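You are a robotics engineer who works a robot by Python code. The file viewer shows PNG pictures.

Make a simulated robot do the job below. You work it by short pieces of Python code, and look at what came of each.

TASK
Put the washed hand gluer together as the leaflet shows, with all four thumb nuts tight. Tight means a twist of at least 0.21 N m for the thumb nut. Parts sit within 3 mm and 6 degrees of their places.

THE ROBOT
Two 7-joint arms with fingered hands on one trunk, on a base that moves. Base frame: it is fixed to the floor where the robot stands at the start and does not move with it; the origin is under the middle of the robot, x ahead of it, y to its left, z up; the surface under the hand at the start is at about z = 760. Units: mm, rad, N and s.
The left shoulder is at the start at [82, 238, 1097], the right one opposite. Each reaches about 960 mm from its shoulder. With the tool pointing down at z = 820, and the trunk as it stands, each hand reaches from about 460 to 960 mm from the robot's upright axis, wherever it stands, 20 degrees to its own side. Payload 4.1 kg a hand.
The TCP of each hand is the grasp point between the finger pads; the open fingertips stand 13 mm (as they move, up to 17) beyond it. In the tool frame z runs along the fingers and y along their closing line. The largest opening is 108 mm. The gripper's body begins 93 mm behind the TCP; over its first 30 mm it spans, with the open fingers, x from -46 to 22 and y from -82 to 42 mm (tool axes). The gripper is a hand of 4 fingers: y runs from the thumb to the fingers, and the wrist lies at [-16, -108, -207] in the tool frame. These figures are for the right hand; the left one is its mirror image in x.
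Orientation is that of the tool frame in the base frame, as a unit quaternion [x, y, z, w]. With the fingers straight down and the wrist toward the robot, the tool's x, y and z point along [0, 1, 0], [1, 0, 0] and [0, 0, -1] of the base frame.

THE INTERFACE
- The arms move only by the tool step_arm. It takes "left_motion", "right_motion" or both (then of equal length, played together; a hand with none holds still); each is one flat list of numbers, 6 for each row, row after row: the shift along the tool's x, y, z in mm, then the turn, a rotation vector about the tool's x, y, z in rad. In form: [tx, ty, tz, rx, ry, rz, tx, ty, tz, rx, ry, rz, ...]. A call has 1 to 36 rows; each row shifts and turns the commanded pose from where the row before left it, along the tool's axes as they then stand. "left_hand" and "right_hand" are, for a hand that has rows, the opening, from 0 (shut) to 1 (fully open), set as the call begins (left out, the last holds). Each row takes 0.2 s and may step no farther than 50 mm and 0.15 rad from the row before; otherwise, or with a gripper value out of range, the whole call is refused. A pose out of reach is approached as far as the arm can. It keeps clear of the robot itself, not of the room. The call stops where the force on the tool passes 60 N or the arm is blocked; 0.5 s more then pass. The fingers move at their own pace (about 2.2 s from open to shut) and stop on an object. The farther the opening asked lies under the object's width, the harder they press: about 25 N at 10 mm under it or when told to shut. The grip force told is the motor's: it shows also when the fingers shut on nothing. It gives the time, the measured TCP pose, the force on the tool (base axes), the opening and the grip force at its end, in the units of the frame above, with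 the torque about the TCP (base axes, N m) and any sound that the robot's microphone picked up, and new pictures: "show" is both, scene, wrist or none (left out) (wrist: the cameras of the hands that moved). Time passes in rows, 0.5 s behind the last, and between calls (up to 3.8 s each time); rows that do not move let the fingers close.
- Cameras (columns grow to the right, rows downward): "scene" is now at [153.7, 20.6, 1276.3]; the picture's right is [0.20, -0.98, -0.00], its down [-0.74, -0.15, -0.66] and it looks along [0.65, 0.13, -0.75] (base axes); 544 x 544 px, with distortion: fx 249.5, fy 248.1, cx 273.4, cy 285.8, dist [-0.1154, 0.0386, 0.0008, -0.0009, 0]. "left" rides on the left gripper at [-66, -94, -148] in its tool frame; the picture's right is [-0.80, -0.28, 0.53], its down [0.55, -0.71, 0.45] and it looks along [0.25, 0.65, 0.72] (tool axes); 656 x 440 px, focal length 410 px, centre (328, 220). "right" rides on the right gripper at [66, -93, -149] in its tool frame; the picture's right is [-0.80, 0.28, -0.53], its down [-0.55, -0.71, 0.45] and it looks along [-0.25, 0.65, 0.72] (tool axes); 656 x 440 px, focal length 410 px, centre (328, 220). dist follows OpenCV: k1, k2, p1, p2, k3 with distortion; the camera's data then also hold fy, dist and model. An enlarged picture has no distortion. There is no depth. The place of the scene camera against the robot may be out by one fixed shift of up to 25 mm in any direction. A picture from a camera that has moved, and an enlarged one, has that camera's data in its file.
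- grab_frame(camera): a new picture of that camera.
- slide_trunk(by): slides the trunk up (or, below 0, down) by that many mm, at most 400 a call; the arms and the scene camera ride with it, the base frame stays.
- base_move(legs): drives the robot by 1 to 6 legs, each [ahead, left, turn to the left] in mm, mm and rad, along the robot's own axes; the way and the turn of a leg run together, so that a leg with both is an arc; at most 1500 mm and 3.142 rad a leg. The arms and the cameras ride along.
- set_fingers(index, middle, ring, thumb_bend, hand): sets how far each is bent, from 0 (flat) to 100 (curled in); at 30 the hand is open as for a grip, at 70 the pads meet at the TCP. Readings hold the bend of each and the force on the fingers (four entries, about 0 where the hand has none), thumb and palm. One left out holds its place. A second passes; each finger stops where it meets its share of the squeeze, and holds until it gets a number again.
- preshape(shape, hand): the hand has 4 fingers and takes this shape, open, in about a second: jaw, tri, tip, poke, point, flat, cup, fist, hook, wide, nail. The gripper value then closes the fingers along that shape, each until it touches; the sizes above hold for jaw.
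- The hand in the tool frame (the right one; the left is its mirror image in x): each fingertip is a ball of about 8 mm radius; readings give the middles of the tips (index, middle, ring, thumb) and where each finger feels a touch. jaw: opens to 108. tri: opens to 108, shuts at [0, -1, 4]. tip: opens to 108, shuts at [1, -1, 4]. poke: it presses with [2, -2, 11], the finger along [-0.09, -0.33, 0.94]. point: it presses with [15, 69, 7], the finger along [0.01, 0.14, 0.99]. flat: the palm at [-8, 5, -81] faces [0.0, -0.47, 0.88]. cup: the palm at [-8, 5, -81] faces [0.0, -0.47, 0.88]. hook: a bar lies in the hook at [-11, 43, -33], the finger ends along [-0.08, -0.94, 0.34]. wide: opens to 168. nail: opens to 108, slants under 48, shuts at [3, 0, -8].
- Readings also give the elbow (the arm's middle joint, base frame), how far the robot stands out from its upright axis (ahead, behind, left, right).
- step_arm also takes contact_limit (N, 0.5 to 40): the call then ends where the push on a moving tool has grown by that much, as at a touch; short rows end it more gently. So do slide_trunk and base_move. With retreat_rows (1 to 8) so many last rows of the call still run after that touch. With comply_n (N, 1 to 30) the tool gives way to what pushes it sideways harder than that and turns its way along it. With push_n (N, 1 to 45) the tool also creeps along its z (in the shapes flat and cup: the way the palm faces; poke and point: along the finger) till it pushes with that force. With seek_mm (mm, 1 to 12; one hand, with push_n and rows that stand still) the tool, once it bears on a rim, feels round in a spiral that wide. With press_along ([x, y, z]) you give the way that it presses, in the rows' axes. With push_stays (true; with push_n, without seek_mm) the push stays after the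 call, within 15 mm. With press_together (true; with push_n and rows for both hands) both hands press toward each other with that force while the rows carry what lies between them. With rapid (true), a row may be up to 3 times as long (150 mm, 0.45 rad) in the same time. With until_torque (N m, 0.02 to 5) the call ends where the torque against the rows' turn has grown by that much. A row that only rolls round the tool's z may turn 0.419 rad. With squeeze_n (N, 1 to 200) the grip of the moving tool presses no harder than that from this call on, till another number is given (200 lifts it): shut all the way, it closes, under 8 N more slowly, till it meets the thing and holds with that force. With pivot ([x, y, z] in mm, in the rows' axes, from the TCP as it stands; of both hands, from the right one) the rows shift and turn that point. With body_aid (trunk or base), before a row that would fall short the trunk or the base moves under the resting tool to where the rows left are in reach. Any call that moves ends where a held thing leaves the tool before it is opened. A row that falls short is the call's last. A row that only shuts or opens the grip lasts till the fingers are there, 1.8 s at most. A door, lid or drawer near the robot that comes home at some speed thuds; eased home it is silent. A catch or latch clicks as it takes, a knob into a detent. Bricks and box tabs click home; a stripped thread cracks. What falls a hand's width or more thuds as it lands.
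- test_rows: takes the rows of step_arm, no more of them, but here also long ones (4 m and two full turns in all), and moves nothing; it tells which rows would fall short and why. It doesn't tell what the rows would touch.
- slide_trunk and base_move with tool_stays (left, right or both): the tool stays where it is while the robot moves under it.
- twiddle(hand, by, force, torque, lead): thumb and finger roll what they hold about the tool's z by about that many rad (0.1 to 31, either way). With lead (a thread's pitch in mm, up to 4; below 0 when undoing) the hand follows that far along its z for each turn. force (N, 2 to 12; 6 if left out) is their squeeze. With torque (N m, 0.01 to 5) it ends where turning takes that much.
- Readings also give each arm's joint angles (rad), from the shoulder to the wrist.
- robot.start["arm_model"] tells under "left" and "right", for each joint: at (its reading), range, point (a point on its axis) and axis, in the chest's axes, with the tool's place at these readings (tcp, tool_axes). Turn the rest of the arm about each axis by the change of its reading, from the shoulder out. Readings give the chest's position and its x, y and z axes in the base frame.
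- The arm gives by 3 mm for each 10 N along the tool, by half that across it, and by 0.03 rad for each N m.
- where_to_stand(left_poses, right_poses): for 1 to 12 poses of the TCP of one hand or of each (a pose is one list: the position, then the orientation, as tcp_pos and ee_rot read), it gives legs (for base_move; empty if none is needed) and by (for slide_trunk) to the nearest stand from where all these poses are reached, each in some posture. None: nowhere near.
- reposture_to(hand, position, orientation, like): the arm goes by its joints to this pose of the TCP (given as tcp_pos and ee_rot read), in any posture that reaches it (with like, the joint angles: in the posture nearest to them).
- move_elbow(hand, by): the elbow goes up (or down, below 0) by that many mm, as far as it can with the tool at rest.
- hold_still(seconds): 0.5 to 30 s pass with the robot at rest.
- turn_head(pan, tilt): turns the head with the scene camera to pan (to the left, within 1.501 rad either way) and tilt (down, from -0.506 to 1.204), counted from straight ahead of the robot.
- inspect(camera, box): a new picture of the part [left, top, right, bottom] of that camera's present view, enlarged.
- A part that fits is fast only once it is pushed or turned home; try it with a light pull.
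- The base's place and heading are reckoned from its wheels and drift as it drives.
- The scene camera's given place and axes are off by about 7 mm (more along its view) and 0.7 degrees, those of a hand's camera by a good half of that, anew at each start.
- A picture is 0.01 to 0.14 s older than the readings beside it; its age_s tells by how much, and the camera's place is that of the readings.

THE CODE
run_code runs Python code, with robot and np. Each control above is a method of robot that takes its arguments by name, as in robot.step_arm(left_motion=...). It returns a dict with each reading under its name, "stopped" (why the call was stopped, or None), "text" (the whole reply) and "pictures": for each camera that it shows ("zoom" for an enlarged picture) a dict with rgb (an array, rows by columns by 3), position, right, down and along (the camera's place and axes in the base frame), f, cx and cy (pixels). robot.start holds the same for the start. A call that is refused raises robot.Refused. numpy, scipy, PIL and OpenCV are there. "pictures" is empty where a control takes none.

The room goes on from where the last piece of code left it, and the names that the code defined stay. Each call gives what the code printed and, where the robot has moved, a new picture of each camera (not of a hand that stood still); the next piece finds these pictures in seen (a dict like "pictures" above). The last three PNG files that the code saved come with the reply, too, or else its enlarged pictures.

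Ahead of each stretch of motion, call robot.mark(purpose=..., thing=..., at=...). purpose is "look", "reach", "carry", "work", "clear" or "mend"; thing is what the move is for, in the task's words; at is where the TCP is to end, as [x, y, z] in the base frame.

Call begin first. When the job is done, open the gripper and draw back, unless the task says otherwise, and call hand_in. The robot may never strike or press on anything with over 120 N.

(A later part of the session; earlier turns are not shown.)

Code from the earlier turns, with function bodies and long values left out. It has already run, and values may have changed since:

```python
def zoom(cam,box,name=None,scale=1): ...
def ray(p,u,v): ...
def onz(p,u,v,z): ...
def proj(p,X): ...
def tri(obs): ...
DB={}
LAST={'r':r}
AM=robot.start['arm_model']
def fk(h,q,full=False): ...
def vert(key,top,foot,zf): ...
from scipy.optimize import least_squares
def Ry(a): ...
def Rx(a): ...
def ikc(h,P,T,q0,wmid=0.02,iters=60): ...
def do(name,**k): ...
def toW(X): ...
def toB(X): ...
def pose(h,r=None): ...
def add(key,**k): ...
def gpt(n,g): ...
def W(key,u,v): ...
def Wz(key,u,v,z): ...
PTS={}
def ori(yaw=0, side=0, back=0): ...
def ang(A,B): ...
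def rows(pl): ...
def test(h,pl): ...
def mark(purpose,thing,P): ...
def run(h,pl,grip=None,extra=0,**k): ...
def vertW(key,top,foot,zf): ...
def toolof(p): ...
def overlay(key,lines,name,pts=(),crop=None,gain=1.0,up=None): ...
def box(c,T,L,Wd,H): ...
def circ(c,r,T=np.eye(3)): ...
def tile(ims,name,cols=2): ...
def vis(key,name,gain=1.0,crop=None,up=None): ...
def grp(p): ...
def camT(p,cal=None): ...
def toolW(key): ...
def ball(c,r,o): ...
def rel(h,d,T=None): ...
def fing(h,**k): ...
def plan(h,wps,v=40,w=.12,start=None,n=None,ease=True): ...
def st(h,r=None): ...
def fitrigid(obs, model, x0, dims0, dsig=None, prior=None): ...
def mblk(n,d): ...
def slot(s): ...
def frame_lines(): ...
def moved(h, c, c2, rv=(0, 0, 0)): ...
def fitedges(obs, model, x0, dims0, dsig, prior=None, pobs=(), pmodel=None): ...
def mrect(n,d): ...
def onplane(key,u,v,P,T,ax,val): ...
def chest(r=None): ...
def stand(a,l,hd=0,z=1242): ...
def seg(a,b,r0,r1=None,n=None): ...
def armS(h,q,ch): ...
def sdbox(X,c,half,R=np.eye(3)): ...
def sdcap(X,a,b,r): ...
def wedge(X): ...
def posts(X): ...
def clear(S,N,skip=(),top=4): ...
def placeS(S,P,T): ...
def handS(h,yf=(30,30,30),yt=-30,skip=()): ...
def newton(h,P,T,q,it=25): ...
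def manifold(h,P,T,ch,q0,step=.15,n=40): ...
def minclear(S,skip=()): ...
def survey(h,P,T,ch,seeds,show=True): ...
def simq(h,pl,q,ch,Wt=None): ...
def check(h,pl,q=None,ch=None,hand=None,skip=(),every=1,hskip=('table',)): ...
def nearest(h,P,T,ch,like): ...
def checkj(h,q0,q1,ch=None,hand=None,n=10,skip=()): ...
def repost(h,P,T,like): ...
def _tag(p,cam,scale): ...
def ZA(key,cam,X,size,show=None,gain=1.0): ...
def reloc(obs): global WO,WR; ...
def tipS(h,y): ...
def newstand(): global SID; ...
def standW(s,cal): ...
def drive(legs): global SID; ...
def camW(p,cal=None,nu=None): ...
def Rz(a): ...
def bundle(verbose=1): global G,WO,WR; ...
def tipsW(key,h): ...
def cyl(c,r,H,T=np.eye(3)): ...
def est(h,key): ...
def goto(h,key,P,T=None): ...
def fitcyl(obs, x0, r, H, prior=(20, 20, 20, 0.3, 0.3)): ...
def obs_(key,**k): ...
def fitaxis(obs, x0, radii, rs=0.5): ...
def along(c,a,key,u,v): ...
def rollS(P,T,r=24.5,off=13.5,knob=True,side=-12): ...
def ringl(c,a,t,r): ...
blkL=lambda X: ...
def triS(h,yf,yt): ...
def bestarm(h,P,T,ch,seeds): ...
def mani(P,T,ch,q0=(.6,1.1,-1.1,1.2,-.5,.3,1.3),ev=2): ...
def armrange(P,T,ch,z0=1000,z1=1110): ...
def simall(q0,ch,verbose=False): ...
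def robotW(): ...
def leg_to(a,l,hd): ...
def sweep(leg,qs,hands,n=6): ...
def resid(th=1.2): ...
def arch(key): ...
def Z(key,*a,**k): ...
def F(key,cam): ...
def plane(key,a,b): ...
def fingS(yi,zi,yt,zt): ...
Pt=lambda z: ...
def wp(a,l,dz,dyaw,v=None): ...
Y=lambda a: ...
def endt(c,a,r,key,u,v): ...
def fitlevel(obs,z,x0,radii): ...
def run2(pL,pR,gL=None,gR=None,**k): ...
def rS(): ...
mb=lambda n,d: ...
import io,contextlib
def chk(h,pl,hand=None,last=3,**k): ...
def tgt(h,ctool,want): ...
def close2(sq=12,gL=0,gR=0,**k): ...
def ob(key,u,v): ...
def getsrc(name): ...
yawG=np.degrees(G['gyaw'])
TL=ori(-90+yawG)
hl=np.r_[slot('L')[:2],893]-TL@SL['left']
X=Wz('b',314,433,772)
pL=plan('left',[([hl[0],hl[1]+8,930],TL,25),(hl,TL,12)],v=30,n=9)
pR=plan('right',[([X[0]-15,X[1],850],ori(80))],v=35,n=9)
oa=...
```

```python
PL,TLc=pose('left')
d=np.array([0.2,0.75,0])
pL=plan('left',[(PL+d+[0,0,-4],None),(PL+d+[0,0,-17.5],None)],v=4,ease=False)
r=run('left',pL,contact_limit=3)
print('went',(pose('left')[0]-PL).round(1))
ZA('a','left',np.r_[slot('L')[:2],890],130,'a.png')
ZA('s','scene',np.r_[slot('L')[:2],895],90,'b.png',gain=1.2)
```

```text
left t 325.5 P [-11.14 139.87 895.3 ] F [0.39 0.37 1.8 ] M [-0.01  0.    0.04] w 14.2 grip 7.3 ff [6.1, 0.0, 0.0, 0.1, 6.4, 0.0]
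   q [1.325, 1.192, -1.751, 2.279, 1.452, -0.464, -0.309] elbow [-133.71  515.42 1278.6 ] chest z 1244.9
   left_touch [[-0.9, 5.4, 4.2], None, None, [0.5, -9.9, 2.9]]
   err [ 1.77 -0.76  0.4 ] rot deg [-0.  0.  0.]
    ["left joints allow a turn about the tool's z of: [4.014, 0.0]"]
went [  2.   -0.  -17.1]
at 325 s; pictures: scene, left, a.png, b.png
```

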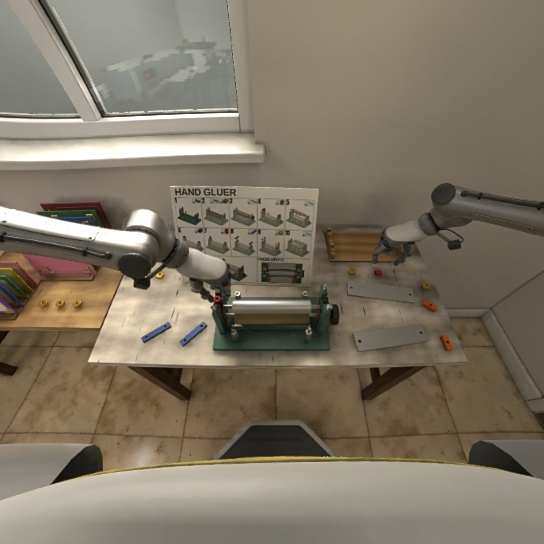

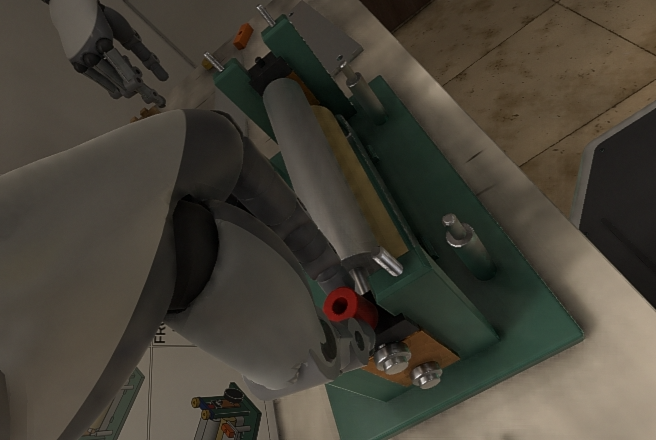

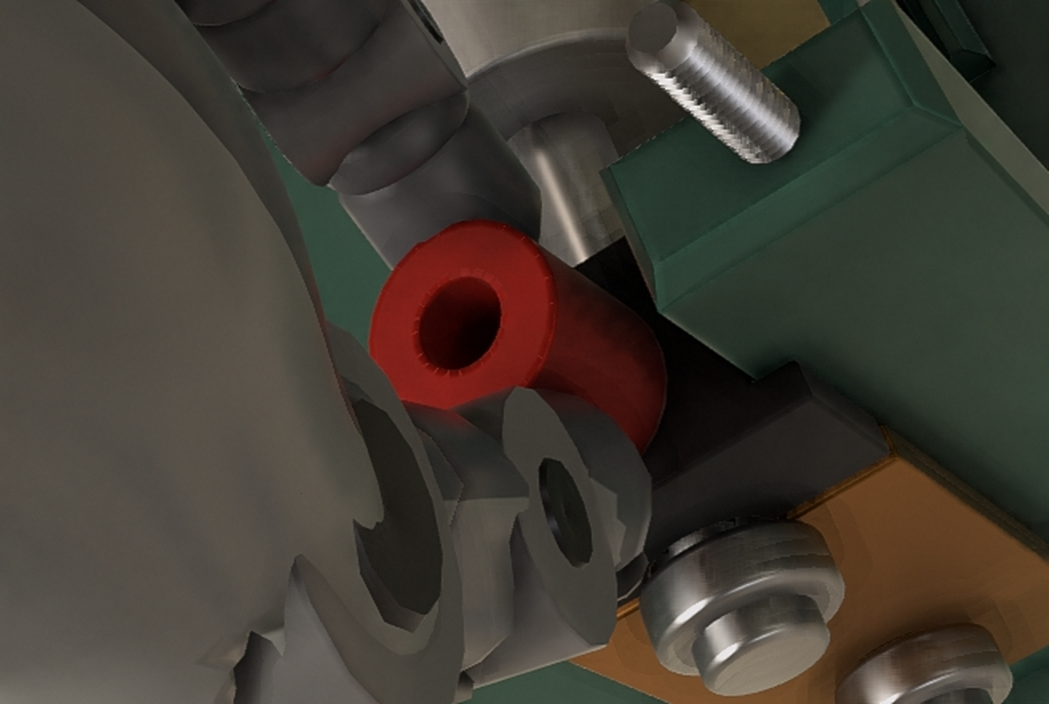

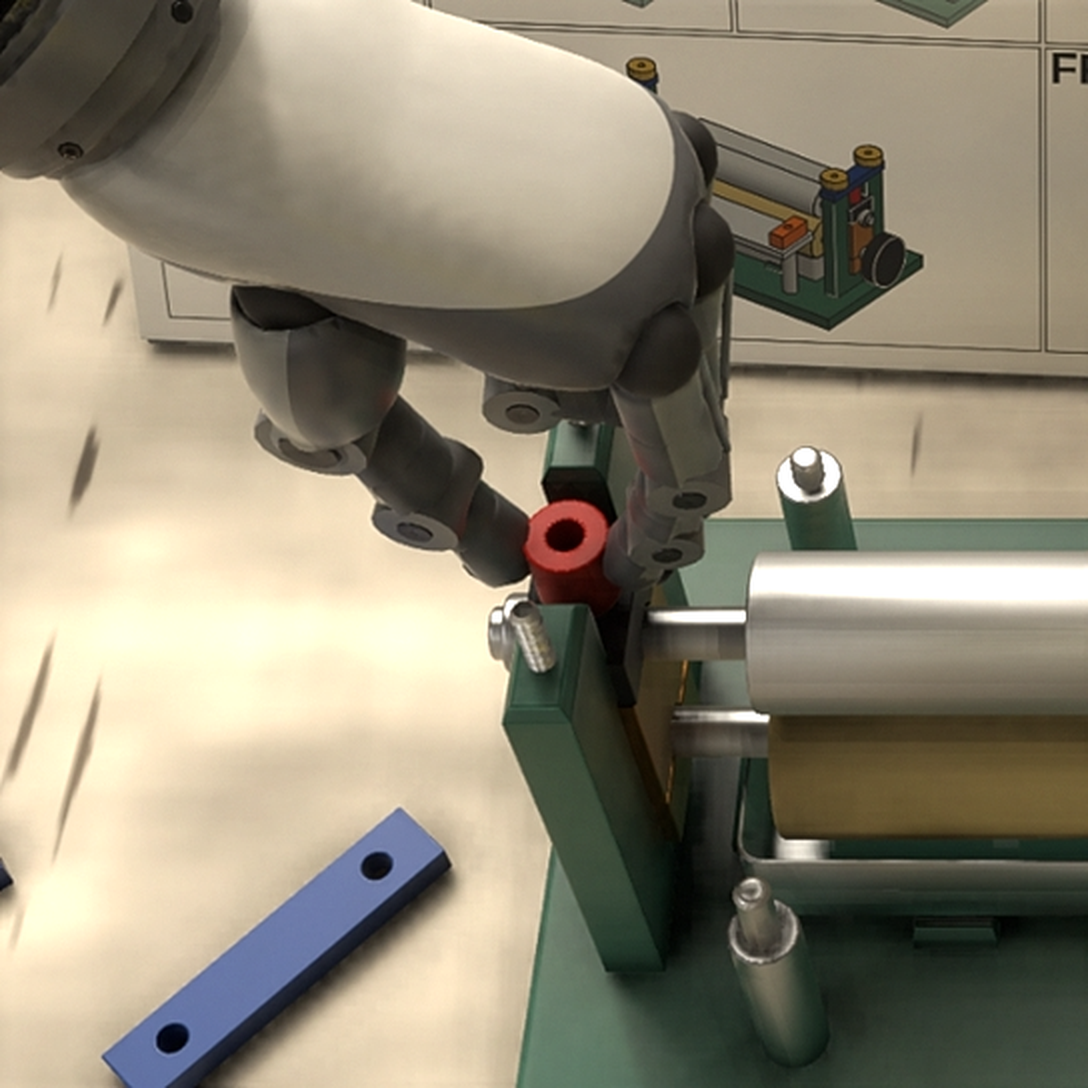

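```python
def fitlying(obs,x0,r=9,H=20):
    RR=[(ray(*W(k,u,v)),kind) for k,kind,uv in obs for u,v in uv]
    def res(x):
        c0=np.r_[x[:2],x[3]];ax=np.array([np.cos(x[2]),np.sin(x[2]),0]);o=[]
        for (p,d),kind in RR:
            if kind=='side':n=np.cross(d,ax);o.append(abs((c0-p)@n)/np.linalg.norm(n)-r)
            else:
                c=c0+ax*H/2*(1 if kind[-1]=='+' else -1)
                if kind[0]=='h':e=c-p;o+=list(e-d*(e@d))
                else:
                    u=np.cross(ax,[0,0,1]);th=np.linspace(0,2*np.pi,720);C=c+(r-.3)*(np.outer(np.cos(th),u)+np.outer(np.sin(th),[0,0,1]))-p
                    o.append(np.linalg.norm(C-np.outer(C@d,d),axis=1).min())
        return np.r_[o,(x[3]-769)/2]
    s=least_squares(res,x0,diff_step=1e-4);print(s.x.round(2),np.degrees(s.x[2]),s.fun.round(2));return s.x
xl=fitlying([('s2','side',[(530,515),(580,514),(530,575),(580,574)]),('s2','h+',[(516,545)]),('s2','r-',[(598,545)]),('s2','r+',[(504,545)]),
  ('b','side',[(468,375),(450,470),(432,570),(654,405)]),('b','r+',[(530,351),(600,364),(485,356)]),('b','r-',[(500,623),(455,610),(480,573),(540,581)]),('b','h-',[(525,604)])],[168,-350,np.pi/2,769])
```

```text
[ 169.4  -353.58    1.64  770.55] 94.0370021026138 [-0.03 -0.66 -0.38  0.27 -0.39 -0.24 -0.18  0.03  0.2  -0.58 -0.21  0.09  0.24  2.37  1.77  0.46  2.49  2.32  1.3   1.51 -0.02  2.39  0.65  0.77]
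at 325 s; pictures: none, as the robot has not moved
```

```python
Z('b2','right',[140,150,470,420],'a.png',1.3)
ZA('b3','right',[169,-353,769],70,'b.png',gain=1.5)
ZA('s2','scene',[169,-353,769],40,'c.png',gain=1.3)
```

```text
at 325 s; pictures: a.png, b.png, c.png
```

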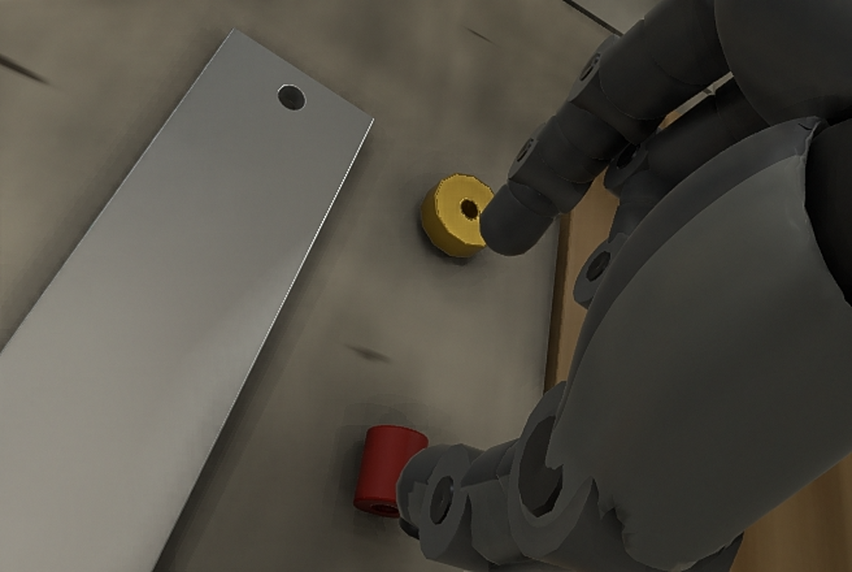

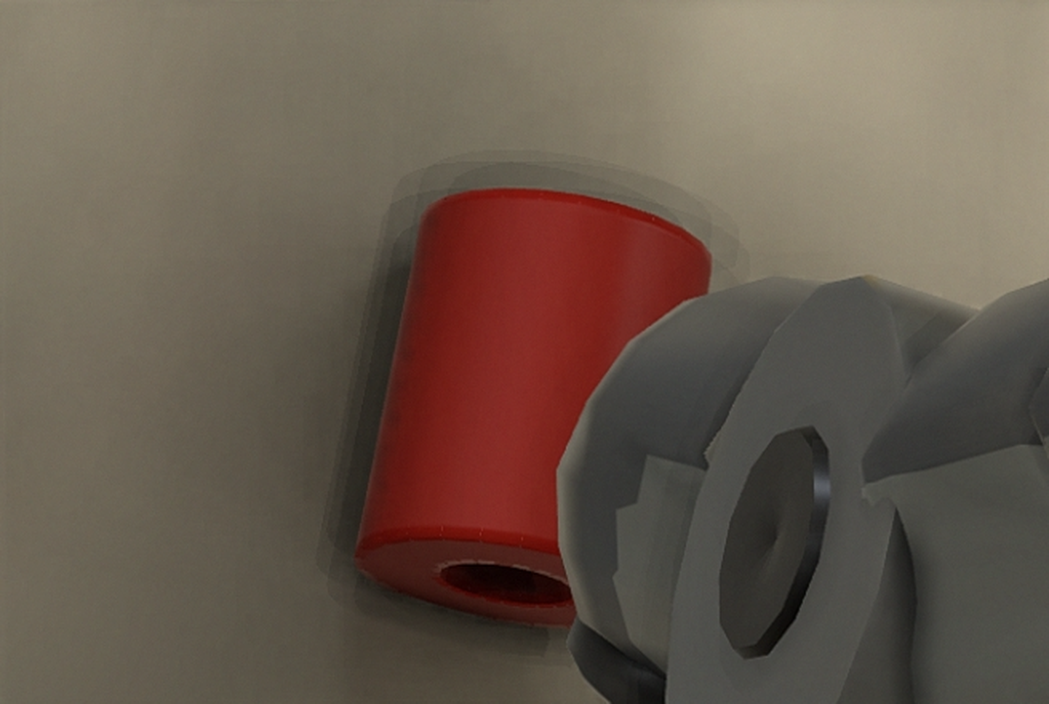

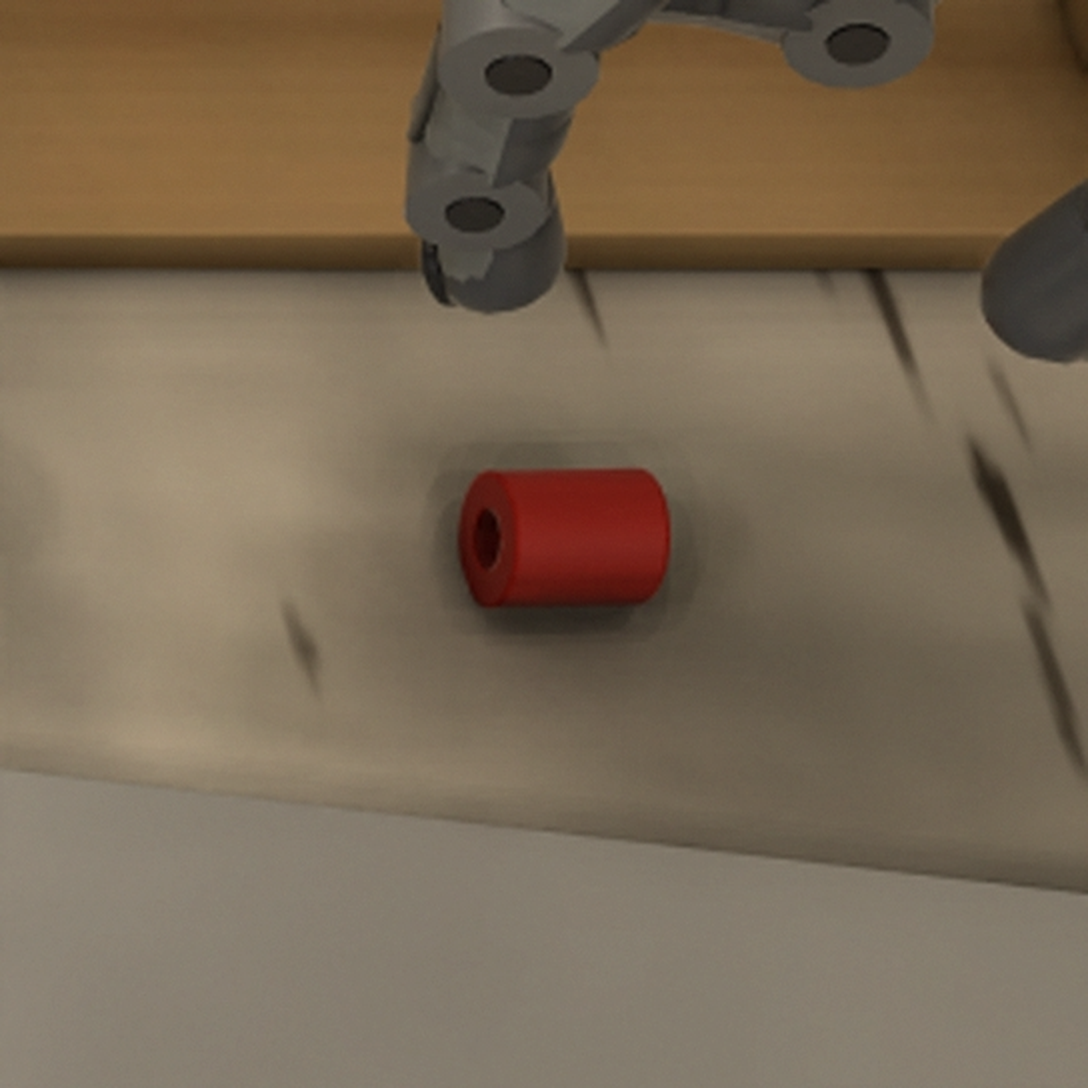

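```python
print(DB['b2']['scale'])
add('b2',p1a=(291,97),nut1=(469,208))
bundle(0)
xl=fitlying([('s2','side',[(500,470),(635,468),(500,605),(635,603)]),('s2','h+',[(488,538)]),('s2','r-',[(670,535)]),('s2','r+',[(459,535)]),
  ('b3','side',[(420,225),(390,390),(362,535),(711,275)]),('b3','r+',[(515,188),(620,203),(450,197),(690,234)]),('b3','r-',[(480,617),(400,594),(440,537),(540,548)]),('b3','h-',[(507,583)])],[168,-350,np.pi/2,769])
axl=np.array([np.cos(xl[2]),np.sin(xl[2]),0]);yw=np.degrees(xl[2])-90
cS=np.r_[xl[:2],770.5]-axl*4
for sd in (-45,-50):
    Tp=ori(yw,sd)
    Pp=cS-Tp@[0,-1,3.5]
    Ph=Pp-Tp[:,2]*22+[0,0,6]
    pl=plan('right',[(Ph+[0,-10,35],ori(yw+15,sd*.8)),(Ph,Tp),(Pp,Tp)],v=30)
    qs=chk('right',pl,hand=tipS('right',28));print(np.round(qs[::3],2))
    Ti=ori(90+yawG,90+sd)
    Pi=np.r_[slot('R')[:2],877.5+14]-Ti@[0,-1,3.5]
    pl2=plan('right',[(Pp+[0,0,30],Tp),([80,-270,900],ori(45,0)),(Pi+[0,-50,45],Ti),(Pi+[0,0,40],Ti),(Pi,Ti)],start=(Pp,Tp),v=30)
    b=io.StringIO()
    with contextlib.redirect_stdout(b): q2=check('right',pl2,q=qs[-1],hand=tipS('right',14))
    print('\n'.join(b.getvalue().split('\n')[::3]))
```

```text
1.3
[ 171.66 -355.22    1.59  768.03] 91.05711666421084 [-0.21 -0.33 -0.16 -0.04  0.04 -0.02  0.04  0.08  0.09 -0.03 -0.15 -0.16  0.02  0.06  0.07  0.01  0.04  0.13  0.14  0.04  0.03  0.03  0.07  0.03 -0.48]
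right 17 rows; min lim 0.16 min clear [(12, 'index', 'rack', '16'), (16, 'index', 'rack', '15')] q_end [ 0.77  1.1  -1.23  1.25  2.7  -0.41 -0.49]
[[ 1.04  1.16 -1.32  1.48  2.14 -0.87 -1.19]
 [ 1.01  1.15 -1.28  1.36  2.26 -0.88 -1.09]
 [ 0.98  1.15 -1.27  1.26  2.38 -0.84 -0.92]
 [ 0.95  1.16 -1.28  1.23  2.48 -0.74 -0.7 ]
 [ 0.91  1.18 -1.31  1.26  2.58 -0.58 -0.49]
 [ 0.77  1.12 -1.23  1.25  2.7  -0.42 -0.48]]
0 [ 173. -362.  773.] [ 0.77  1.1  -1.23  1.25  2.7  -0.41 -0.49] lim5 0.16 el [-191. -546. 1134.] (102, 'wrist', 'table') (18, 'curled', 'rack') 
3 [ 169. -358.  824.] [ 0.92  1.21 -1.39  1.43  2.63 -0.34 -0.43] lim5 0.23 el [-186. -559. 1192.] (165, 'wrist', 'table') (44, 'curled', 'rack') 
6 [ 142. -331.  862.] [ 1.28  1.29 -1.81  1.72  2.42 -0.17 -0.37] lim5 0.44 el [-168. -552. 1277.] (232, 'wrist', 'table') (106, 'index', 'rack') 
9 [ 102. -292.  888.] [ 1.79  1.12 -2.43  1.97  2.43  0.14 -0.43] lim3 0.13 el [-117. -482. 1384.] (245, 'wrist', 'posts') (148, 'index', 'rack') 
12 [  67. -259.  907.] [ 2.02  0.89 -2.69  2.18  2.55  0.43 -0.67] lim3 -0.13 el [ -86. -394. 1444.] (225, 'wrist', 'posts') (107, 'index', 'posts') 
15 [  26. -235.  924.] [ 2.07  0.79 -2.77  2.4   2.56  0.78 -1.  ] lim3 -0.21 el [ -77. -358. 1458.] (225, 'wrist', 'posts') (73, 'index', 'posts') 
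18 [  -8. -206.  936.] [ 2.04  0.69 -2.78  2.56  2.55  1.09 -1.36] lim3 -0.22 el [ -60. -327. 1444.] (231, 'wrist', 'posts') (56, 'index', 'posts') 
21 [ -16. -148.  938.] [ 1.99  0.53 -2.66  2.59  2.65  1.27 -1.59] lim3 -0.09 el [ -38. -270. 1419.] (203, 'wrist', 'posts') (23, 'index', 'posts') 
24 [ -16. -126.  894.] [ 1.87  0.45 -2.6   2.5   2.7   1.32 -1.62] lim3 -0.03 el [ -19. -250. 1367.] (161, 'wrist', 'posts') (4, 'curled', 'posts') 
right 17 rows; min lim 0.07 min clear [(11, 'index', 'rack', '16'), (16, 'index', 'rack', '15')] q_end [ 0.72  1.06 -1.15  1.15  2.79 -0.52 -0.57]
[[ 1.04  1.16 -1.32  1.48  2.14 -0.87 -1.19]
 [ 1.01  1.14 -1.28  1.34  2.28 -0.9  -1.1 ]
 [ 0.97  1.13 -1.24  1.21  2.41 -0.9  -0.94]
 [ 0.93  1.13 -1.24  1.15  2.53 -0.82 -0.74]
 [ 0.87  1.15 -1.25  1.17  2.65 -0.68 -0.54]
 [ 0.73  1.08 -1.15  1.15  2.79 -0.53 -0.56]]
0 [ 173. -362.  773.] [ 0.72  1.06 -1.15  1.15  2.79 -0.52 -0.57] lim5 0.08 el [-193. -540. 1117.] (87, 'wrist', 'table') (18, 'curled', 'rack') 
3 [ 170. -359.  823.] [ 0.85  1.19 -1.28  1.34  2.72 -0.44 -0.51] lim5 0.14 el [-192. -559. 1173.] (152, 'wrist', 'table') (39, 'curled', 'rack') 
6 [ 145. -334.  860.] [ 1.15  1.29 -1.63  1.65  2.49 -0.26 -0.44] lim5 0.37 el [-179. -561. 1252.] (220, 'wrist', 'table') (99, 'curled', 'rack') 
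9 [ 108. -297.  885.] [ 1.69  1.19 -2.31  1.93  2.38  0.06 -0.4 ] lim3 0.25 el [-131. -505. 1362.] (252, 'wrist', 'posts') (145, 'index', 'rack') 
12 [  73. -264.  904.] [ 2.    0.91 -2.67  2.14  2.53  0.36 -0.61] lim3 -0.10 el [ -87. -403. 1439.] (228, 'wrist', 'posts') (115, 'index', 'posts') 
15 [  31. -238.  922.] [ 2.07  0.81 -2.76  2.36  2.54  0.68 -0.93] lim3 -0.20 el [ -82. -366. 1460.] (226, 'wrist', 'posts') (76, 'index', 'posts') 
18 [  -6. -207.  936.] [ 2.07  0.71 -2.79  2.53  2.53  0.97 -1.27] lim3 -0.22 el [ -67. -331. 1456.] (233, 'wrist', 'posts') (57, 'index', 'posts') 
21 [ -16. -148.  938.] [ 2.04  0.55 -2.67  2.57  2.64  1.15 -1.49] lim3 -0.11 el [ -46. -269. 1438.] (206, 'wrist', 'posts') (24, 'index', 'posts') 
24 [ -16. -126.  894.] [ 1.92  0.45 -2.61  2.49  2.7   1.2  -1.53] lim3 -0.05 el [ -25. -247. 1387.] (162, 'wrist', 'posts') (6, 'thumb', 'posts')
at 325 s; pictures: none, as the robot has not moved
```

```python
for n in ['simq','check','manifold','survey','chest','nearest','test','armrange','mani','stand']:
    print(getsrc(n));print()
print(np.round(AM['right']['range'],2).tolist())
```

```text
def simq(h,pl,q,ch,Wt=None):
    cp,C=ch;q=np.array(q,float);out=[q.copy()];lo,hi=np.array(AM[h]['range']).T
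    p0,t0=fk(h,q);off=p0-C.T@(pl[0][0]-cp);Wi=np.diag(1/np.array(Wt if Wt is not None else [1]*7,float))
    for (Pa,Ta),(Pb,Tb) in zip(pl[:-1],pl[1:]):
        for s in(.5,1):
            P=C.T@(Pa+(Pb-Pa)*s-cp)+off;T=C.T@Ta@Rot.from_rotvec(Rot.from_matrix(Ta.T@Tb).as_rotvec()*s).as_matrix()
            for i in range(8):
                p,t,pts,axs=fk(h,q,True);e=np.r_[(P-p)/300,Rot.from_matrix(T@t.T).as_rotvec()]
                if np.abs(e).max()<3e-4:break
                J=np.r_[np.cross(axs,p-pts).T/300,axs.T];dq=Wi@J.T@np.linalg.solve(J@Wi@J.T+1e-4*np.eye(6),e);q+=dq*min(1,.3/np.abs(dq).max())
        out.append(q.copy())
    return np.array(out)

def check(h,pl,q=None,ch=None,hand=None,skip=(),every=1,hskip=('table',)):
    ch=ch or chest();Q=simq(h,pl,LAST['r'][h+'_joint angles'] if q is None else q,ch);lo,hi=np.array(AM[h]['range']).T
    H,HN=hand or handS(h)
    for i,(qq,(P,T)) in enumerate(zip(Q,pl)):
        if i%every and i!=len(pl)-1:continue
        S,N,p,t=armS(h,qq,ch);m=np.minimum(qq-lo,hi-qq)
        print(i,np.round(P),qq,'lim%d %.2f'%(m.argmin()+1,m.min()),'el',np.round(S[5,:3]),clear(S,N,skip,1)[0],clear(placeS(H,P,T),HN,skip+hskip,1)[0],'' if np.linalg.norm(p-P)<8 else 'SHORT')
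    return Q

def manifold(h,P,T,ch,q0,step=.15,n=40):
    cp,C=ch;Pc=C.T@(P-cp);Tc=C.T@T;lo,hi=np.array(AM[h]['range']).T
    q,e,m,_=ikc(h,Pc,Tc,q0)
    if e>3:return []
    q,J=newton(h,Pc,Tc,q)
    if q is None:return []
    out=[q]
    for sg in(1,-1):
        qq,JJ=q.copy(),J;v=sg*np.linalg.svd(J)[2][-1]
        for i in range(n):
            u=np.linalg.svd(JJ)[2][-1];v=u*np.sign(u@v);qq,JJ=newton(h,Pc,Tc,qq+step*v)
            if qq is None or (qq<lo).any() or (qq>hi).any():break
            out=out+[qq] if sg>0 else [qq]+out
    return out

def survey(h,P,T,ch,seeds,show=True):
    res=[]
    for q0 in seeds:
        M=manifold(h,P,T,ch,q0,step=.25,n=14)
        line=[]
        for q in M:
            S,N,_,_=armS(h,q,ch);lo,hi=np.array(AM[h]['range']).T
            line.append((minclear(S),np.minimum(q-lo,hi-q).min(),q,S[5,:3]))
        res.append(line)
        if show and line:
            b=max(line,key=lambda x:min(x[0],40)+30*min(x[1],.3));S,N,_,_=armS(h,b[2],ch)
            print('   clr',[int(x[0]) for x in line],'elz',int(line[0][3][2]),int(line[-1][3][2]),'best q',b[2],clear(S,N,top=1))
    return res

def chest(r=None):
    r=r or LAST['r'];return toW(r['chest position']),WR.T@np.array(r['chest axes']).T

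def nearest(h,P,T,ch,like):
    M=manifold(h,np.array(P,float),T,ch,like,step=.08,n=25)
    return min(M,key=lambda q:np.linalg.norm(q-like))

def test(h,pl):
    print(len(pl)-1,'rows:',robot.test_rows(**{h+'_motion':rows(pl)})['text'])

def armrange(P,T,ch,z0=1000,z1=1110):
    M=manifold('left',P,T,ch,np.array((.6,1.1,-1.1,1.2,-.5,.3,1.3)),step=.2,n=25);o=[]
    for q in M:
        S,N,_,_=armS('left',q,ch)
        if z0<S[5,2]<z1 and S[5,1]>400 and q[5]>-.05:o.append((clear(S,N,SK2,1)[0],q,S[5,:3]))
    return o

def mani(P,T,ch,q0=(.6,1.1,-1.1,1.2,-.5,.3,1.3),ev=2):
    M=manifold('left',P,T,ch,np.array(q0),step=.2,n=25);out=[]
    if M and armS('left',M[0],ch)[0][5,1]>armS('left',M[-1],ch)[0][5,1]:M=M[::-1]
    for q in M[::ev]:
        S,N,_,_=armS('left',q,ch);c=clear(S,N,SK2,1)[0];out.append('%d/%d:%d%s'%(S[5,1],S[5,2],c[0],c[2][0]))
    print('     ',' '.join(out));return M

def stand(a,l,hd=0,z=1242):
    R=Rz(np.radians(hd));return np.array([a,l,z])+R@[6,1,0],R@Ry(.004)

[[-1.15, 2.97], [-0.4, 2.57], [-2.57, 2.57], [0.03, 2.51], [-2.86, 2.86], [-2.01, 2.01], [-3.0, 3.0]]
at 325 s; pictures: none, as the robot has not moved
```

```python
def posts_(h,P,T,dz=0,q0=None,ev=3,skip=()):
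    cp,C=chest();ch=(cp+[0,0,dz],C);lo,hi=np.array(AM[h]['range']).T
    M=manifold(h,np.array(P,float),T,ch,np.array(q0 if q0 is not None else LAST['r'][h+'_joint angles']),step=.15,n=25)
    if not M:print('    none');return M
    for q in M[::ev]:
        S,N,_,_=armS(h,q,ch);m=np.minimum(q-lo,hi-q)
        print('    ',np.round(q,2),'lim%d %.2f'%(m.argmin()+1,m.min()),'el',S[5,:3].round(),clear(S,N,skip,1)[0])
    return M
cS=np.r_[xl[:2],770.5]
for sd in (-52,55):
    Tp=ori(yw,sd);print('pick',sd);_=posts_('right',cS-Tp@[0,-1,3.5],Tp)
for sd,yy,dz in ((38,90,0),(38,90,100),(38,105,0),(-35,90,0),(-35,70,0)):
    Ti=ori(yy,sd);print('ins',sd,yy,dz);_=posts_('right',np.r_[slot('R')[:2],891.5]-Ti@[0,-1,3.5],Ti,dz)
```

```text
.51  0.12  1.24  1.4  -1.12 -0.06] lim6 0.89 el [-254. -426.  943.] (78, 'wrist', 'table')
     [ 0.38  0.34  0.39  1.23  1.16 -1.32 -0.13] lim6 0.69 el [-234. -374.  927.] (78, 'wrist', 'table')
     [ 0.48  0.21  0.67  1.2   0.93 -1.48 -0.23] lim6 0.52 el [-202. -326.  929.] (77, 'wrist', 'table')
     [ 0.61  0.12  0.96  1.17  0.68 -1.61 -0.37] lim6 0.40 el [-165. -291.  948.] (77, 'wrist', 'table')
     [ 0.76  0.08  1.24  1.12  0.43 -1.68 -0.53] lim6 0.32 el [-129. -270.  977.] (77, 'wrist', 'table')
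     [ 0.9   0.08  1.53  1.06  0.17 -1.71 -0.69] lim6 0.30 el [ -96. -264. 1012.] (78, 'wrist', 'table')
     [ 1.03  0.13  1.82  0.99 -0.1  -1.69 -0.85] lim6 0.32 el [ -70. -271. 1050.] (78, 'wrist', 'table')
     [ 1.13  0.22  2.1   0.93 -0.37 -1.62 -0.99] lim6 0.38 el [ -52. -289. 1085.] (78, 'wrist', 'table')
pick 55
     [ 0.39 -0.37  0.47  1.24 -1.41 -0.7  -0.04] lim2 0.03 el [-259. -110.  917.] (-40, 'fore', 'silver')
     [ 0.32 -0.2   0.17  1.25 -1.21 -0.88  0.03] lim2 0.20 el [-269. -164.  896.] (-29, 'fore', 'silver')
     [ 0.3  -0.02 -0.11  1.27 -1.01 -1.06  0.14] lim2 0.38 el [-269. -226.  887.] (-9, 'fore', 'silver')
     [ 0.32  0.17 -0.39  1.29 -0.8  -1.23  0.28] lim2 0.57 el [-258. -289.  894.] (-9, 'wrist', 'posts')
     [ 0.39  0.35 -0.66  1.33 -0.59 -1.37  0.44] lim6 0.63 el [-236. -346.  916.] (-4, 'wrist', 'posts')
     [ 0.49  0.51 -0.93  1.38 -0.39 -1.48  0.63] lim6 0.53 el [-206. -392.  952.] (5, 'wrist', 'posts')
     [ 0.63  0.62 -1.21  1.42 -0.18 -1.55  0.83] lim6 0.46 el [-170. -421.  996.] (12, 'wrist', 'silver')
     [ 0.8   0.7  -1.5   1.47  0.02 -1.57  1.03] lim6 0.43 el [-133. -432. 1046.] (17, 'wrist', 'silver')
     [ 0.99  0.72 -1.8   1.51  0.2  -1.56  1.24] lim6 0.45 el [ -95. -425. 1097.] (24, 'wrist', 'posts')
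     [ 1.18  0.68 -2.09  1.55  0.38 -1.5   1.44] lim3 0.47 el [ -61. -400. 1146.] (26, 'wrist', 'posts')
     [ 1.35  0.59 -2.38  1.57  0.54 -1.4   1.65] lim3 0.19 el [ -31. -356. 1190.] (25, 'wrist', 'posts')
ins 38 90 0
     [-0.03 -0.34 -0.06  2.45  0.36 -1.84 -1.66] lim4 0.06 el [-391. -116.  884.] (66, 'elbow', 'table')
     [-0.06 -0.07 -0.22  2.47  0.47 -1.68 -1.4 ] lim4 0.05 el [-402. -213.  862.] (44, 'elbow', 'table')
     [-0.03  0.21 -0.36  2.48  0.52 -1.49 -1.15] lim4 0.04 el [-395. -315.  868.] (50, 'elbow', 'table')
     [ 0.03  0.48 -0.52  2.48  0.52 -1.29 -0.9 ] lim4 0.03 el [-372. -408.  899.] (81, 'elbow', 'table')
     [ 0.14  0.72 -0.71  2.48  0.46 -1.1  -0.66] lim4 0.04 el [-336. -479.  949.] (131, 'elbow', 'table')
     [ 0.28  0.91 -0.92  2.47  0.36 -0.94 -0.41] lim4 0.05 el [-297. -525. 1007.] (160, 'wrist', 'posts')
     [ 0.45  1.04 -1.16  2.45  0.21 -0.82 -0.15] lim4 0.07 el [-259. -549. 1062.] (159, 'wrist', 'posts')
     [ 0.65  1.12 -1.4   2.42  0.05 -0.73  0.1 ] lim4 0.09 el [-224. -557. 1111.] (159, 'wrist', 'posts')
     [ 0.85  1.16 -1.64  2.39 -0.12 -0.67  0.36] lim4 0.12 el [-192. -554. 1156.] (159, 'wrist', 'posts')
     [ 1.05  1.16 -1.88  2.35 -0.3  -0.64  0.62] lim4 0.16 el [-162. -543. 1197.] (158, 'wrist', 'posts')
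     [ 1.25  1.12 -2.11  2.32 -0.48 -0.64  0.9 ] lim4 0.20 el [-131. -523. 1239.] (159, 'wrist', 'posts')
     [ 1.45  1.05 -2.33  2.28 -0.64 -0.68  1.18] lim4 0.23 el [-100. -490. 1280.] (159, 'wrist', 'posts')
     [ 1.63  0.92 -2.55  2.25 -0.77 -0.77  1.46] lim3 0.02 el [ -68. -440. 1322.] (159, 'wrist', 'posts')
ins 38 90 100
     [-0.17 -0.37 -0.01  2.24  0.4  -1.59 -1.89] lim2 0.03 el [-435. -105.  988.] (160, 'wrist', 'posts')
     [-0.2  -0.11 -0.19  2.26  0.48 -1.43 -1.64] lim4 0.26 el [-454. -197.  966.] (148, 'elbow', 'table')
     [-0.17  0.16 -0.36  2.26  0.51 -1.25 -1.38] lim4 0.25 el [-451. -294.  966.] (148, 'elbow', 'table')
     [-0.1   0.41 -0.54  2.26  0.49 -1.07 -1.12] lim4 0.25 el [-427. -383.  987.] (160, 'wrist', 'posts')
     [-0.    0.62 -0.73  2.26  0.41 -0.89 -0.85] lim4 0.26 el [-389. -451. 1022.] (161, 'wrist', 'posts')
     [ 0.13  0.79 -0.93  2.24  0.28 -0.76 -0.57] lim4 0.28 el [-346. -497. 1062.] (160, 'wrist', 'posts')
     [ 0.28  0.91 -1.14  2.21  0.11 -0.65 -0.28] lim4 0.30 el [-304. -524. 1102.] (160, 'wrist', 'posts')
     [ 0.44  0.98 -1.34  2.18 -0.07 -0.59  0.02] lim4 0.34 el [-264. -536. 1140.] (159, 'wrist', 'posts')
     [ 0.6   1.03 -1.55  2.14 -0.27 -0.55  0.32] lim4 0.37 el [-225. -539. 1175.] (159, 'wrist', 'posts')
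     [ 0.78  1.04 -1.75  2.1  -0.46 -0.55  0.62] lim4 0.41 el [-187. -533. 1210.] (158, 'wrist', 'posts')
     [ 0.97  1.02 -1.97  2.07 -0.63 -0.58  0.91] lim4 0.44 el [-148. -517. 1246.] (159, 'wrist', 'posts')
     [ 1.17  0.95 -2.21  2.04 -0.77 -0.65  1.19] lim3 0.36 el [-106. -487. 1284.] (159, 'wrist', 'posts')
     [ 1.36  0.83 -2.45  2.02 -0.85 -0.78  1.46] lim3 0.12 el [ -64. -438. 1323.] (159, 'wrist', 'posts')
ins 38 105 0
     [ 0.05 -0.23  0.04  2.41  0.65 -1.99 -1.71] lim6 0.02 el [-361. -158.  874.] (56, 'elbow', 'table')
     [ 0.02  0.03 -0.11  2.43  0.78 -1.78 -1.5 ] lim4 0.08 el [-373. -253.  863.] (45, 'elbow', 'table')
     [ 0.03  0.31 -0.27  2.44  0.86 -1.53 -1.31] lim4 0.07 el [-370. -353.  879.] (61, 'elbow', 'table')
     [ 0.08  0.58 -0.43  2.45  0.88 -1.27 -1.14] lim4 0.07 el [-351. -441.  920.] (102, 'elbow', 'table')
     [ 0.19  0.81 -0.63  2.45  0.85 -1.02 -0.96] lim4 0.07 el [-320. -507.  979.] (161, 'elbow', 'table')
     [ 0.33  1.   -0.86  2.44  0.76 -0.81 -0.77] lim4 0.07 el [-286. -546. 1040.] (165, 'wrist', 'posts')
     [ 0.5   1.12 -1.11  2.43  0.61 -0.64 -0.56] lim4 0.08 el [-254. -564. 1094.] (165, 'wrist', 'posts')
     [ 0.68  1.19 -1.36  2.4   0.42 -0.51 -0.33] lim4 0.11 el [-227. -569. 1137.] (164, 'wrist', 'posts')
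     [ 0.84  1.22 -1.58  2.37  0.19 -0.41 -0.07] lim4 0.15 el [-205. -566. 1171.] (164, 'wrist', 'posts')
     [ 0.98  1.22 -1.76  2.32 -0.05 -0.34  0.21] lim4 0.20 el [-185. -560. 1199.] (163, 'wrist', 'posts')
     [ 1.11  1.22 -1.9   2.26 -0.32 -0.29  0.51] lim4 0.25 el [-168. -551. 1222.] (163, 'wrist', 'posts')
     [ 1.22  1.2  -2.01  2.21 -0.58 -0.26  0.83] lim4 0.30 el [-152. -540. 1244.] (164, 'wrist', 'posts')
     [ 1.34  1.17 -2.13  2.16 -0.84 -0.26  1.16] lim4 0.35 el [-134. -526. 1267.] (164, 'wrist', 'posts')
     [ 1.48  1.11 -2.27  2.13 -1.07 -0.31  1.47] lim3 0.29 el [-111. -501. 1297.] (164, 'wrist', 'posts')
     [ 1.66  0.98 -2.48  2.11 -1.21 -0.46  1.73] lim3 0.08 el [ -81. -455. 1336.] (165, 'wrist', 'posts')
ins -35 90 0
     [ 1.56  0.83 -1.95  1.65  2.8  -0.88 -1.05] lim5 0.06 el [ -45. -404. 1299.] (136, 'wrist', 'leaflet')
     [ 1.4   0.89 -1.71  1.7   2.55 -0.94 -0.84] lim5 0.32 el [ -62. -439. 1259.] (136, 'wrist', 'leaflet')
     [ 1.21  0.92 -1.45  1.74  2.32 -1.05 -0.67] lim5 0.54 el [ -83. -464. 1208.] (135, 'wrist', 'leaflet')
     [ 1.01  0.9  -1.16  1.76  2.13 -1.2  -0.54] lim5 0.73 el [-106. -474. 1150.] (134, 'wrist', 'leaflet')
     [ 0.82  0.81 -0.88  1.77  1.96 -1.39 -0.44] lim6 0.61 el [-131. -467. 1087.] (133, 'wrist', 'leaflet')
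     [ 0.66  0.66 -0.61  1.78  1.79 -1.62 -0.37] lim6 0.38 el [-156. -438. 1024.] (133, 'wrist', 'leaflet')
     [ 0.55  0.47 -0.37  1.78  1.63 -1.88 -0.33] lim6 0.13 el [-177. -386.  970.] (133, 'wrist', 'leaflet')
ins -35 70 0
     [ 1.52  0.97 -1.94  1.82  2.79 -0.59 -0.85] lim5 0.07 el [ -73. -453. 1303.] (165, 'wrist', 'posts')
     [ 1.38  1.03 -1.74  1.87  2.51 -0.63 -0.62] lim5 0.35 el [ -92. -481. 1269.] (165, 'wrist', 'posts')
     [ 1.19  1.06 -1.5   1.91  2.26 -0.72 -0.43] lim5 0.60 el [-114. -504. 1225.] (166, 'wrist', 'posts')
     [ 0.98  1.04 -1.23  1.93  2.06 -0.86 -0.29] lim4 0.58 el [-138. -516. 1171.] (166, 'wrist', 'posts')
     [ 0.77  0.97 -0.94  1.94  1.9  -1.05 -0.19] lim4 0.57 el [-164. -514. 1110.] (166, 'wrist', 'posts')
     [ 0.59  0.83 -0.67  1.94  1.75 -1.27 -0.13] lim4 0.57 el [-190. -493. 1044.] (166, 'wrist', 'posts')
     [ 0.47  0.64 -0.43  1.94  1.6  -1.53 -0.11] lim6 0.48 el [-213. -447.  981.] (163, 'elbow', 'table')
     [ 0.4   0.41 -0.21  1.93  1.45 -1.8  -0.12] lim6 0.21 el [-228. -380.  932.] (114, 'elbow', 'table')
at 325 s; pictures: none, as the robot has not moved
```

```python
sd=-48
cS=np.r_[xl[:2],770.5]-axl*4
Tp=ori(yw,sd);Pp=cS-Tp@[0,-1,3.5]
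Ph=Pp-Tp[:,2]*15+[0,0,12]
pl=plan('right',[(Ph+[0,-5,35],ori(yw+15,sd*.8)),(Ph,Tp),(Pp,Tp)],v=30)
qs=chk('right',pl,hand=tipS('right',28))
for yy in (90,100):
    Ti=ori(yy+yawG,90+sd)
    Pi=np.r_[slot('R')[:2],877.5+14]-Ti@[0,-1,3.5]
    pl2=plan('right',[(Pp+[0,0,25],Tp),([120,-300,860],ori(60,-25)),([30,-225,900],ori(yy,15)),(Pi+[0,-50,17],Ti),(Pi+[0,0,15],Ti),(Pi,Ti)],start=(Pp,Tp),v=30)
    b=io.StringIO()
    with contextlib.redirect_stdout(b): q2=check('right',pl2,q=qs[-1],hand=tipS('right',14))
    print('\n'.join(b.getvalue().split('\n')[::2]))
    full=pl[::2]+[pl[-1]]+pl2[1::2]+[pl2[-1]]
    test('right',full)
```

```text
right 17 rows; min lim 0.12 min clear [(12, 'index', 'rack', '16'), (17, 'index', 'rack', '15')] q_end [ 0.73  1.08 -1.17  1.19  2.74 -0.48 -0.53]
0 [ 173. -362.  773.] [ 0.73  1.08 -1.17  1.19  2.74 -0.48 -0.53] lim5 0.12 el [-193. -543. 1123.] (93, 'wrist', 'table') (18, 'curled', 'rack') 
2 [ 173. -362.  804.] [ 0.79  1.14 -1.21  1.26  2.73 -0.49 -0.5 ] lim5 0.13 el [-192. -552. 1148.] (126, 'wrist', 'table') (24, 'curled', 'rack') 
4 [ 167. -355.  824.] [ 0.86  1.13 -1.23  1.24  2.64 -0.65 -0.57] lim5 0.22 el [-178. -547. 1162.] (156, 'wrist', 'table') (39, 'curled', 'rack') 
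6 [ 156. -341.  837.] [ 0.92  1.12 -1.25  1.25  2.55 -0.77 -0.65] lim5 0.31 el [-165. -540. 1174.] (178, 'wrist', 'rack') (67, 'curled', 'rack') 
8 [ 142. -324.  846.] [ 0.98  1.12 -1.29  1.31  2.46 -0.86 -0.71] lim5 0.40 el [-154. -534. 1186.] (181, 'wrist', 'rack') (93, 'curled', 'rack') 
10 [ 126. -306.  856.] [ 1.05  1.11 -1.33  1.39  2.37 -0.92 -0.76] lim5 0.50 el [-142. -528. 1200.] (192, 'wrist', 'rack') (111, 'curled', 'rack') 
12 [ 108. -289.  868.] [ 1.09  1.17 -1.37  1.58  2.25 -0.84 -0.8 ] lim5 0.61 el [-150. -537. 1220.] (221, 'wrist', 'rack') (132, 'curled', 'rack') 
14 [  83. -269.  880.] [ 1.12  1.25 -1.43  1.85  2.07 -0.67 -0.79] lim4 0.67 el [-169. -553. 1244.] (254, 'wrist', 'posts') (114, 'index', 'posts') 
16 [  56. -247.  891.] [ 1.16  1.32 -1.54  2.09  1.76 -0.51 -0.68] lim4 0.42 el [-184. -564. 1263.] (238, 'wrist', 'posts') (81, 'index', 'posts') 
18 [  30. -225.  900.] [ 1.13  1.36 -1.6   2.28  1.26 -0.43 -0.45] lim4 0.24 el [-200. -574. 1262.] (221, 'wrist', 'posts') (56, 'index', 'posts') 
20 [   0. -204.  908.] [ 0.76  1.37 -1.39  2.42  0.5  -0.5  -0.07] lim4 0.09 el [-247. -594. 1202.] (213, 'wrist', 'posts') (42, 'index', 'posts') 
22 [ -16. -174.  911.] [ 0.49  1.25 -1.25  2.47  0.03 -0.64  0.03] lim4 0.05 el [-276. -587. 1129.] (198, 'wrist', 'posts') (11, 'index', 'posts') 
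24 [ -16. -126.  905.] [ 0.54  1.09 -1.3   2.46  0.01 -0.79  0.02] lim4 0.05 el [-244. -555. 1086.] (168, 'wrist', 'posts') (8, 'thumb', 'posts') 

23 rows: every row is in reach
right fingertips at the last pose, as now bent (base frame): [[598.0, 12.0, 891.0], [585.0, -33.0, 938.0], [594.0, -33.0, 956.0], [626.0, -47.0, 894.0]]
0 [ 173. -362.  773.] [ 0.73  1.08 -1.17  1.19  2.74 -0.48 -0.53] lim5 0.12 el [-193. -543. 1123.] (93, 'wrist', 'table') (18, 'curled', 'rack') 
2 [ 173. -362.  804.] [ 0.79  1.14 -1.21  1.26  2.73 -0.49 -0.5 ] lim5 0.13 el [-192. -552. 1148.] (126, 'wrist', 'table') (24, 'curled', 'rack') 
4 [ 167. -355.  824.] [ 0.86  1.13 -1.23  1.24  2.64 -0.65 -0.57] lim5 0.22 el [-178. -547. 1162.] (156, 'wrist', 'table') (40, 'curled', 'rack') 
6 [ 156. -341.  837.] [ 0.92  1.13 -1.25  1.26  2.55 -0.77 -0.64] lim5 0.31 el [-166. -541. 1174.] (179, 'wrist', 'rack') (68, 'curled', 'rack') 
8 [ 142. -324.  847.] [ 0.98  1.12 -1.29  1.31  2.46 -0.85 -0.71] lim5 0.40 el [-154. -534. 1187.] (182, 'wrist', 'rack') (94, 'curled', 'rack') 
10 [ 126. -306.  856.] [ 1.05  1.11 -1.33  1.39  2.37 -0.92 -0.76] lim5 0.49 el [-143. -528. 1200.] (192, 'wrist', 'rack') (111, 'curled', 'rack') 
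12 [ 109. -290.  867.] [ 1.08  1.15 -1.36  1.55  2.27 -0.88 -0.83] lim5 0.59 el [-147. -534. 1216.] (216, 'wrist', 'rack') (130, 'curled', 'rack') 
14 [  89. -273.  878.] [ 1.09  1.22 -1.38  1.75  2.16 -0.77 -0.89] lim5 0.70 el [-163. -548. 1232.] (247, 'wrist', 'rack') (120, 'index', 'posts') 
16 [  65. -255.  888.] [ 1.11  1.28 -1.41  1.96  2.   -0.67 -0.93] lim4 0.56 el [-177. -559. 1246.] (247, 'wrist', 'posts') (91, 'index', 'posts') 
18 [  41. -235.  896.] [ 1.12  1.32 -1.47  2.14  1.78 -0.57 -0.92] lim4 0.37 el [-189. -567. 1257.] (237, 'wrist', 'posts') (68, 'index', 'posts') 
20 [  16. -214.  904.] [ 1.04  1.38 -1.51  2.33  1.25 -0.42 -0.67] lim4 0.18 el [-214. -582. 1250.] (224, 'wrist', 'posts') (52, 'index', 'posts') 
22 [ -12. -191.  910.] [ 0.65  1.37 -1.3   2.44  0.52 -0.43 -0.33] lim4 0.07 el [-265. -598. 1187.] (216, 'wrist', 'posts') (31, 'index', 'posts') 
24 [ -16. -144.  911.] [ 0.52  1.2  -1.22  2.46  0.27 -0.58 -0.26] lim4 0.05 el [-263. -578. 1119.] (186, 'wrist', 'posts') (0, 'index', 'posts') 
26 [ -16. -127.  894.] [ 0.51  1.12 -1.23  2.43  0.23 -0.62 -0.26] lim4 0.08 el [-256. -565. 1093.] (164, 'wrist', 'posts') (4, 'index', 'posts') 
23 rows: every row is in reach
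right fingertips at the last pose, as now bent (base frame): [[593.0, 9.0, 891.0], [588.0, -37.0, 938.0], [597.0, -36.0, 956.0], [631.0, -44.0, 894.0]]
at 325 s; pictures: scene
```

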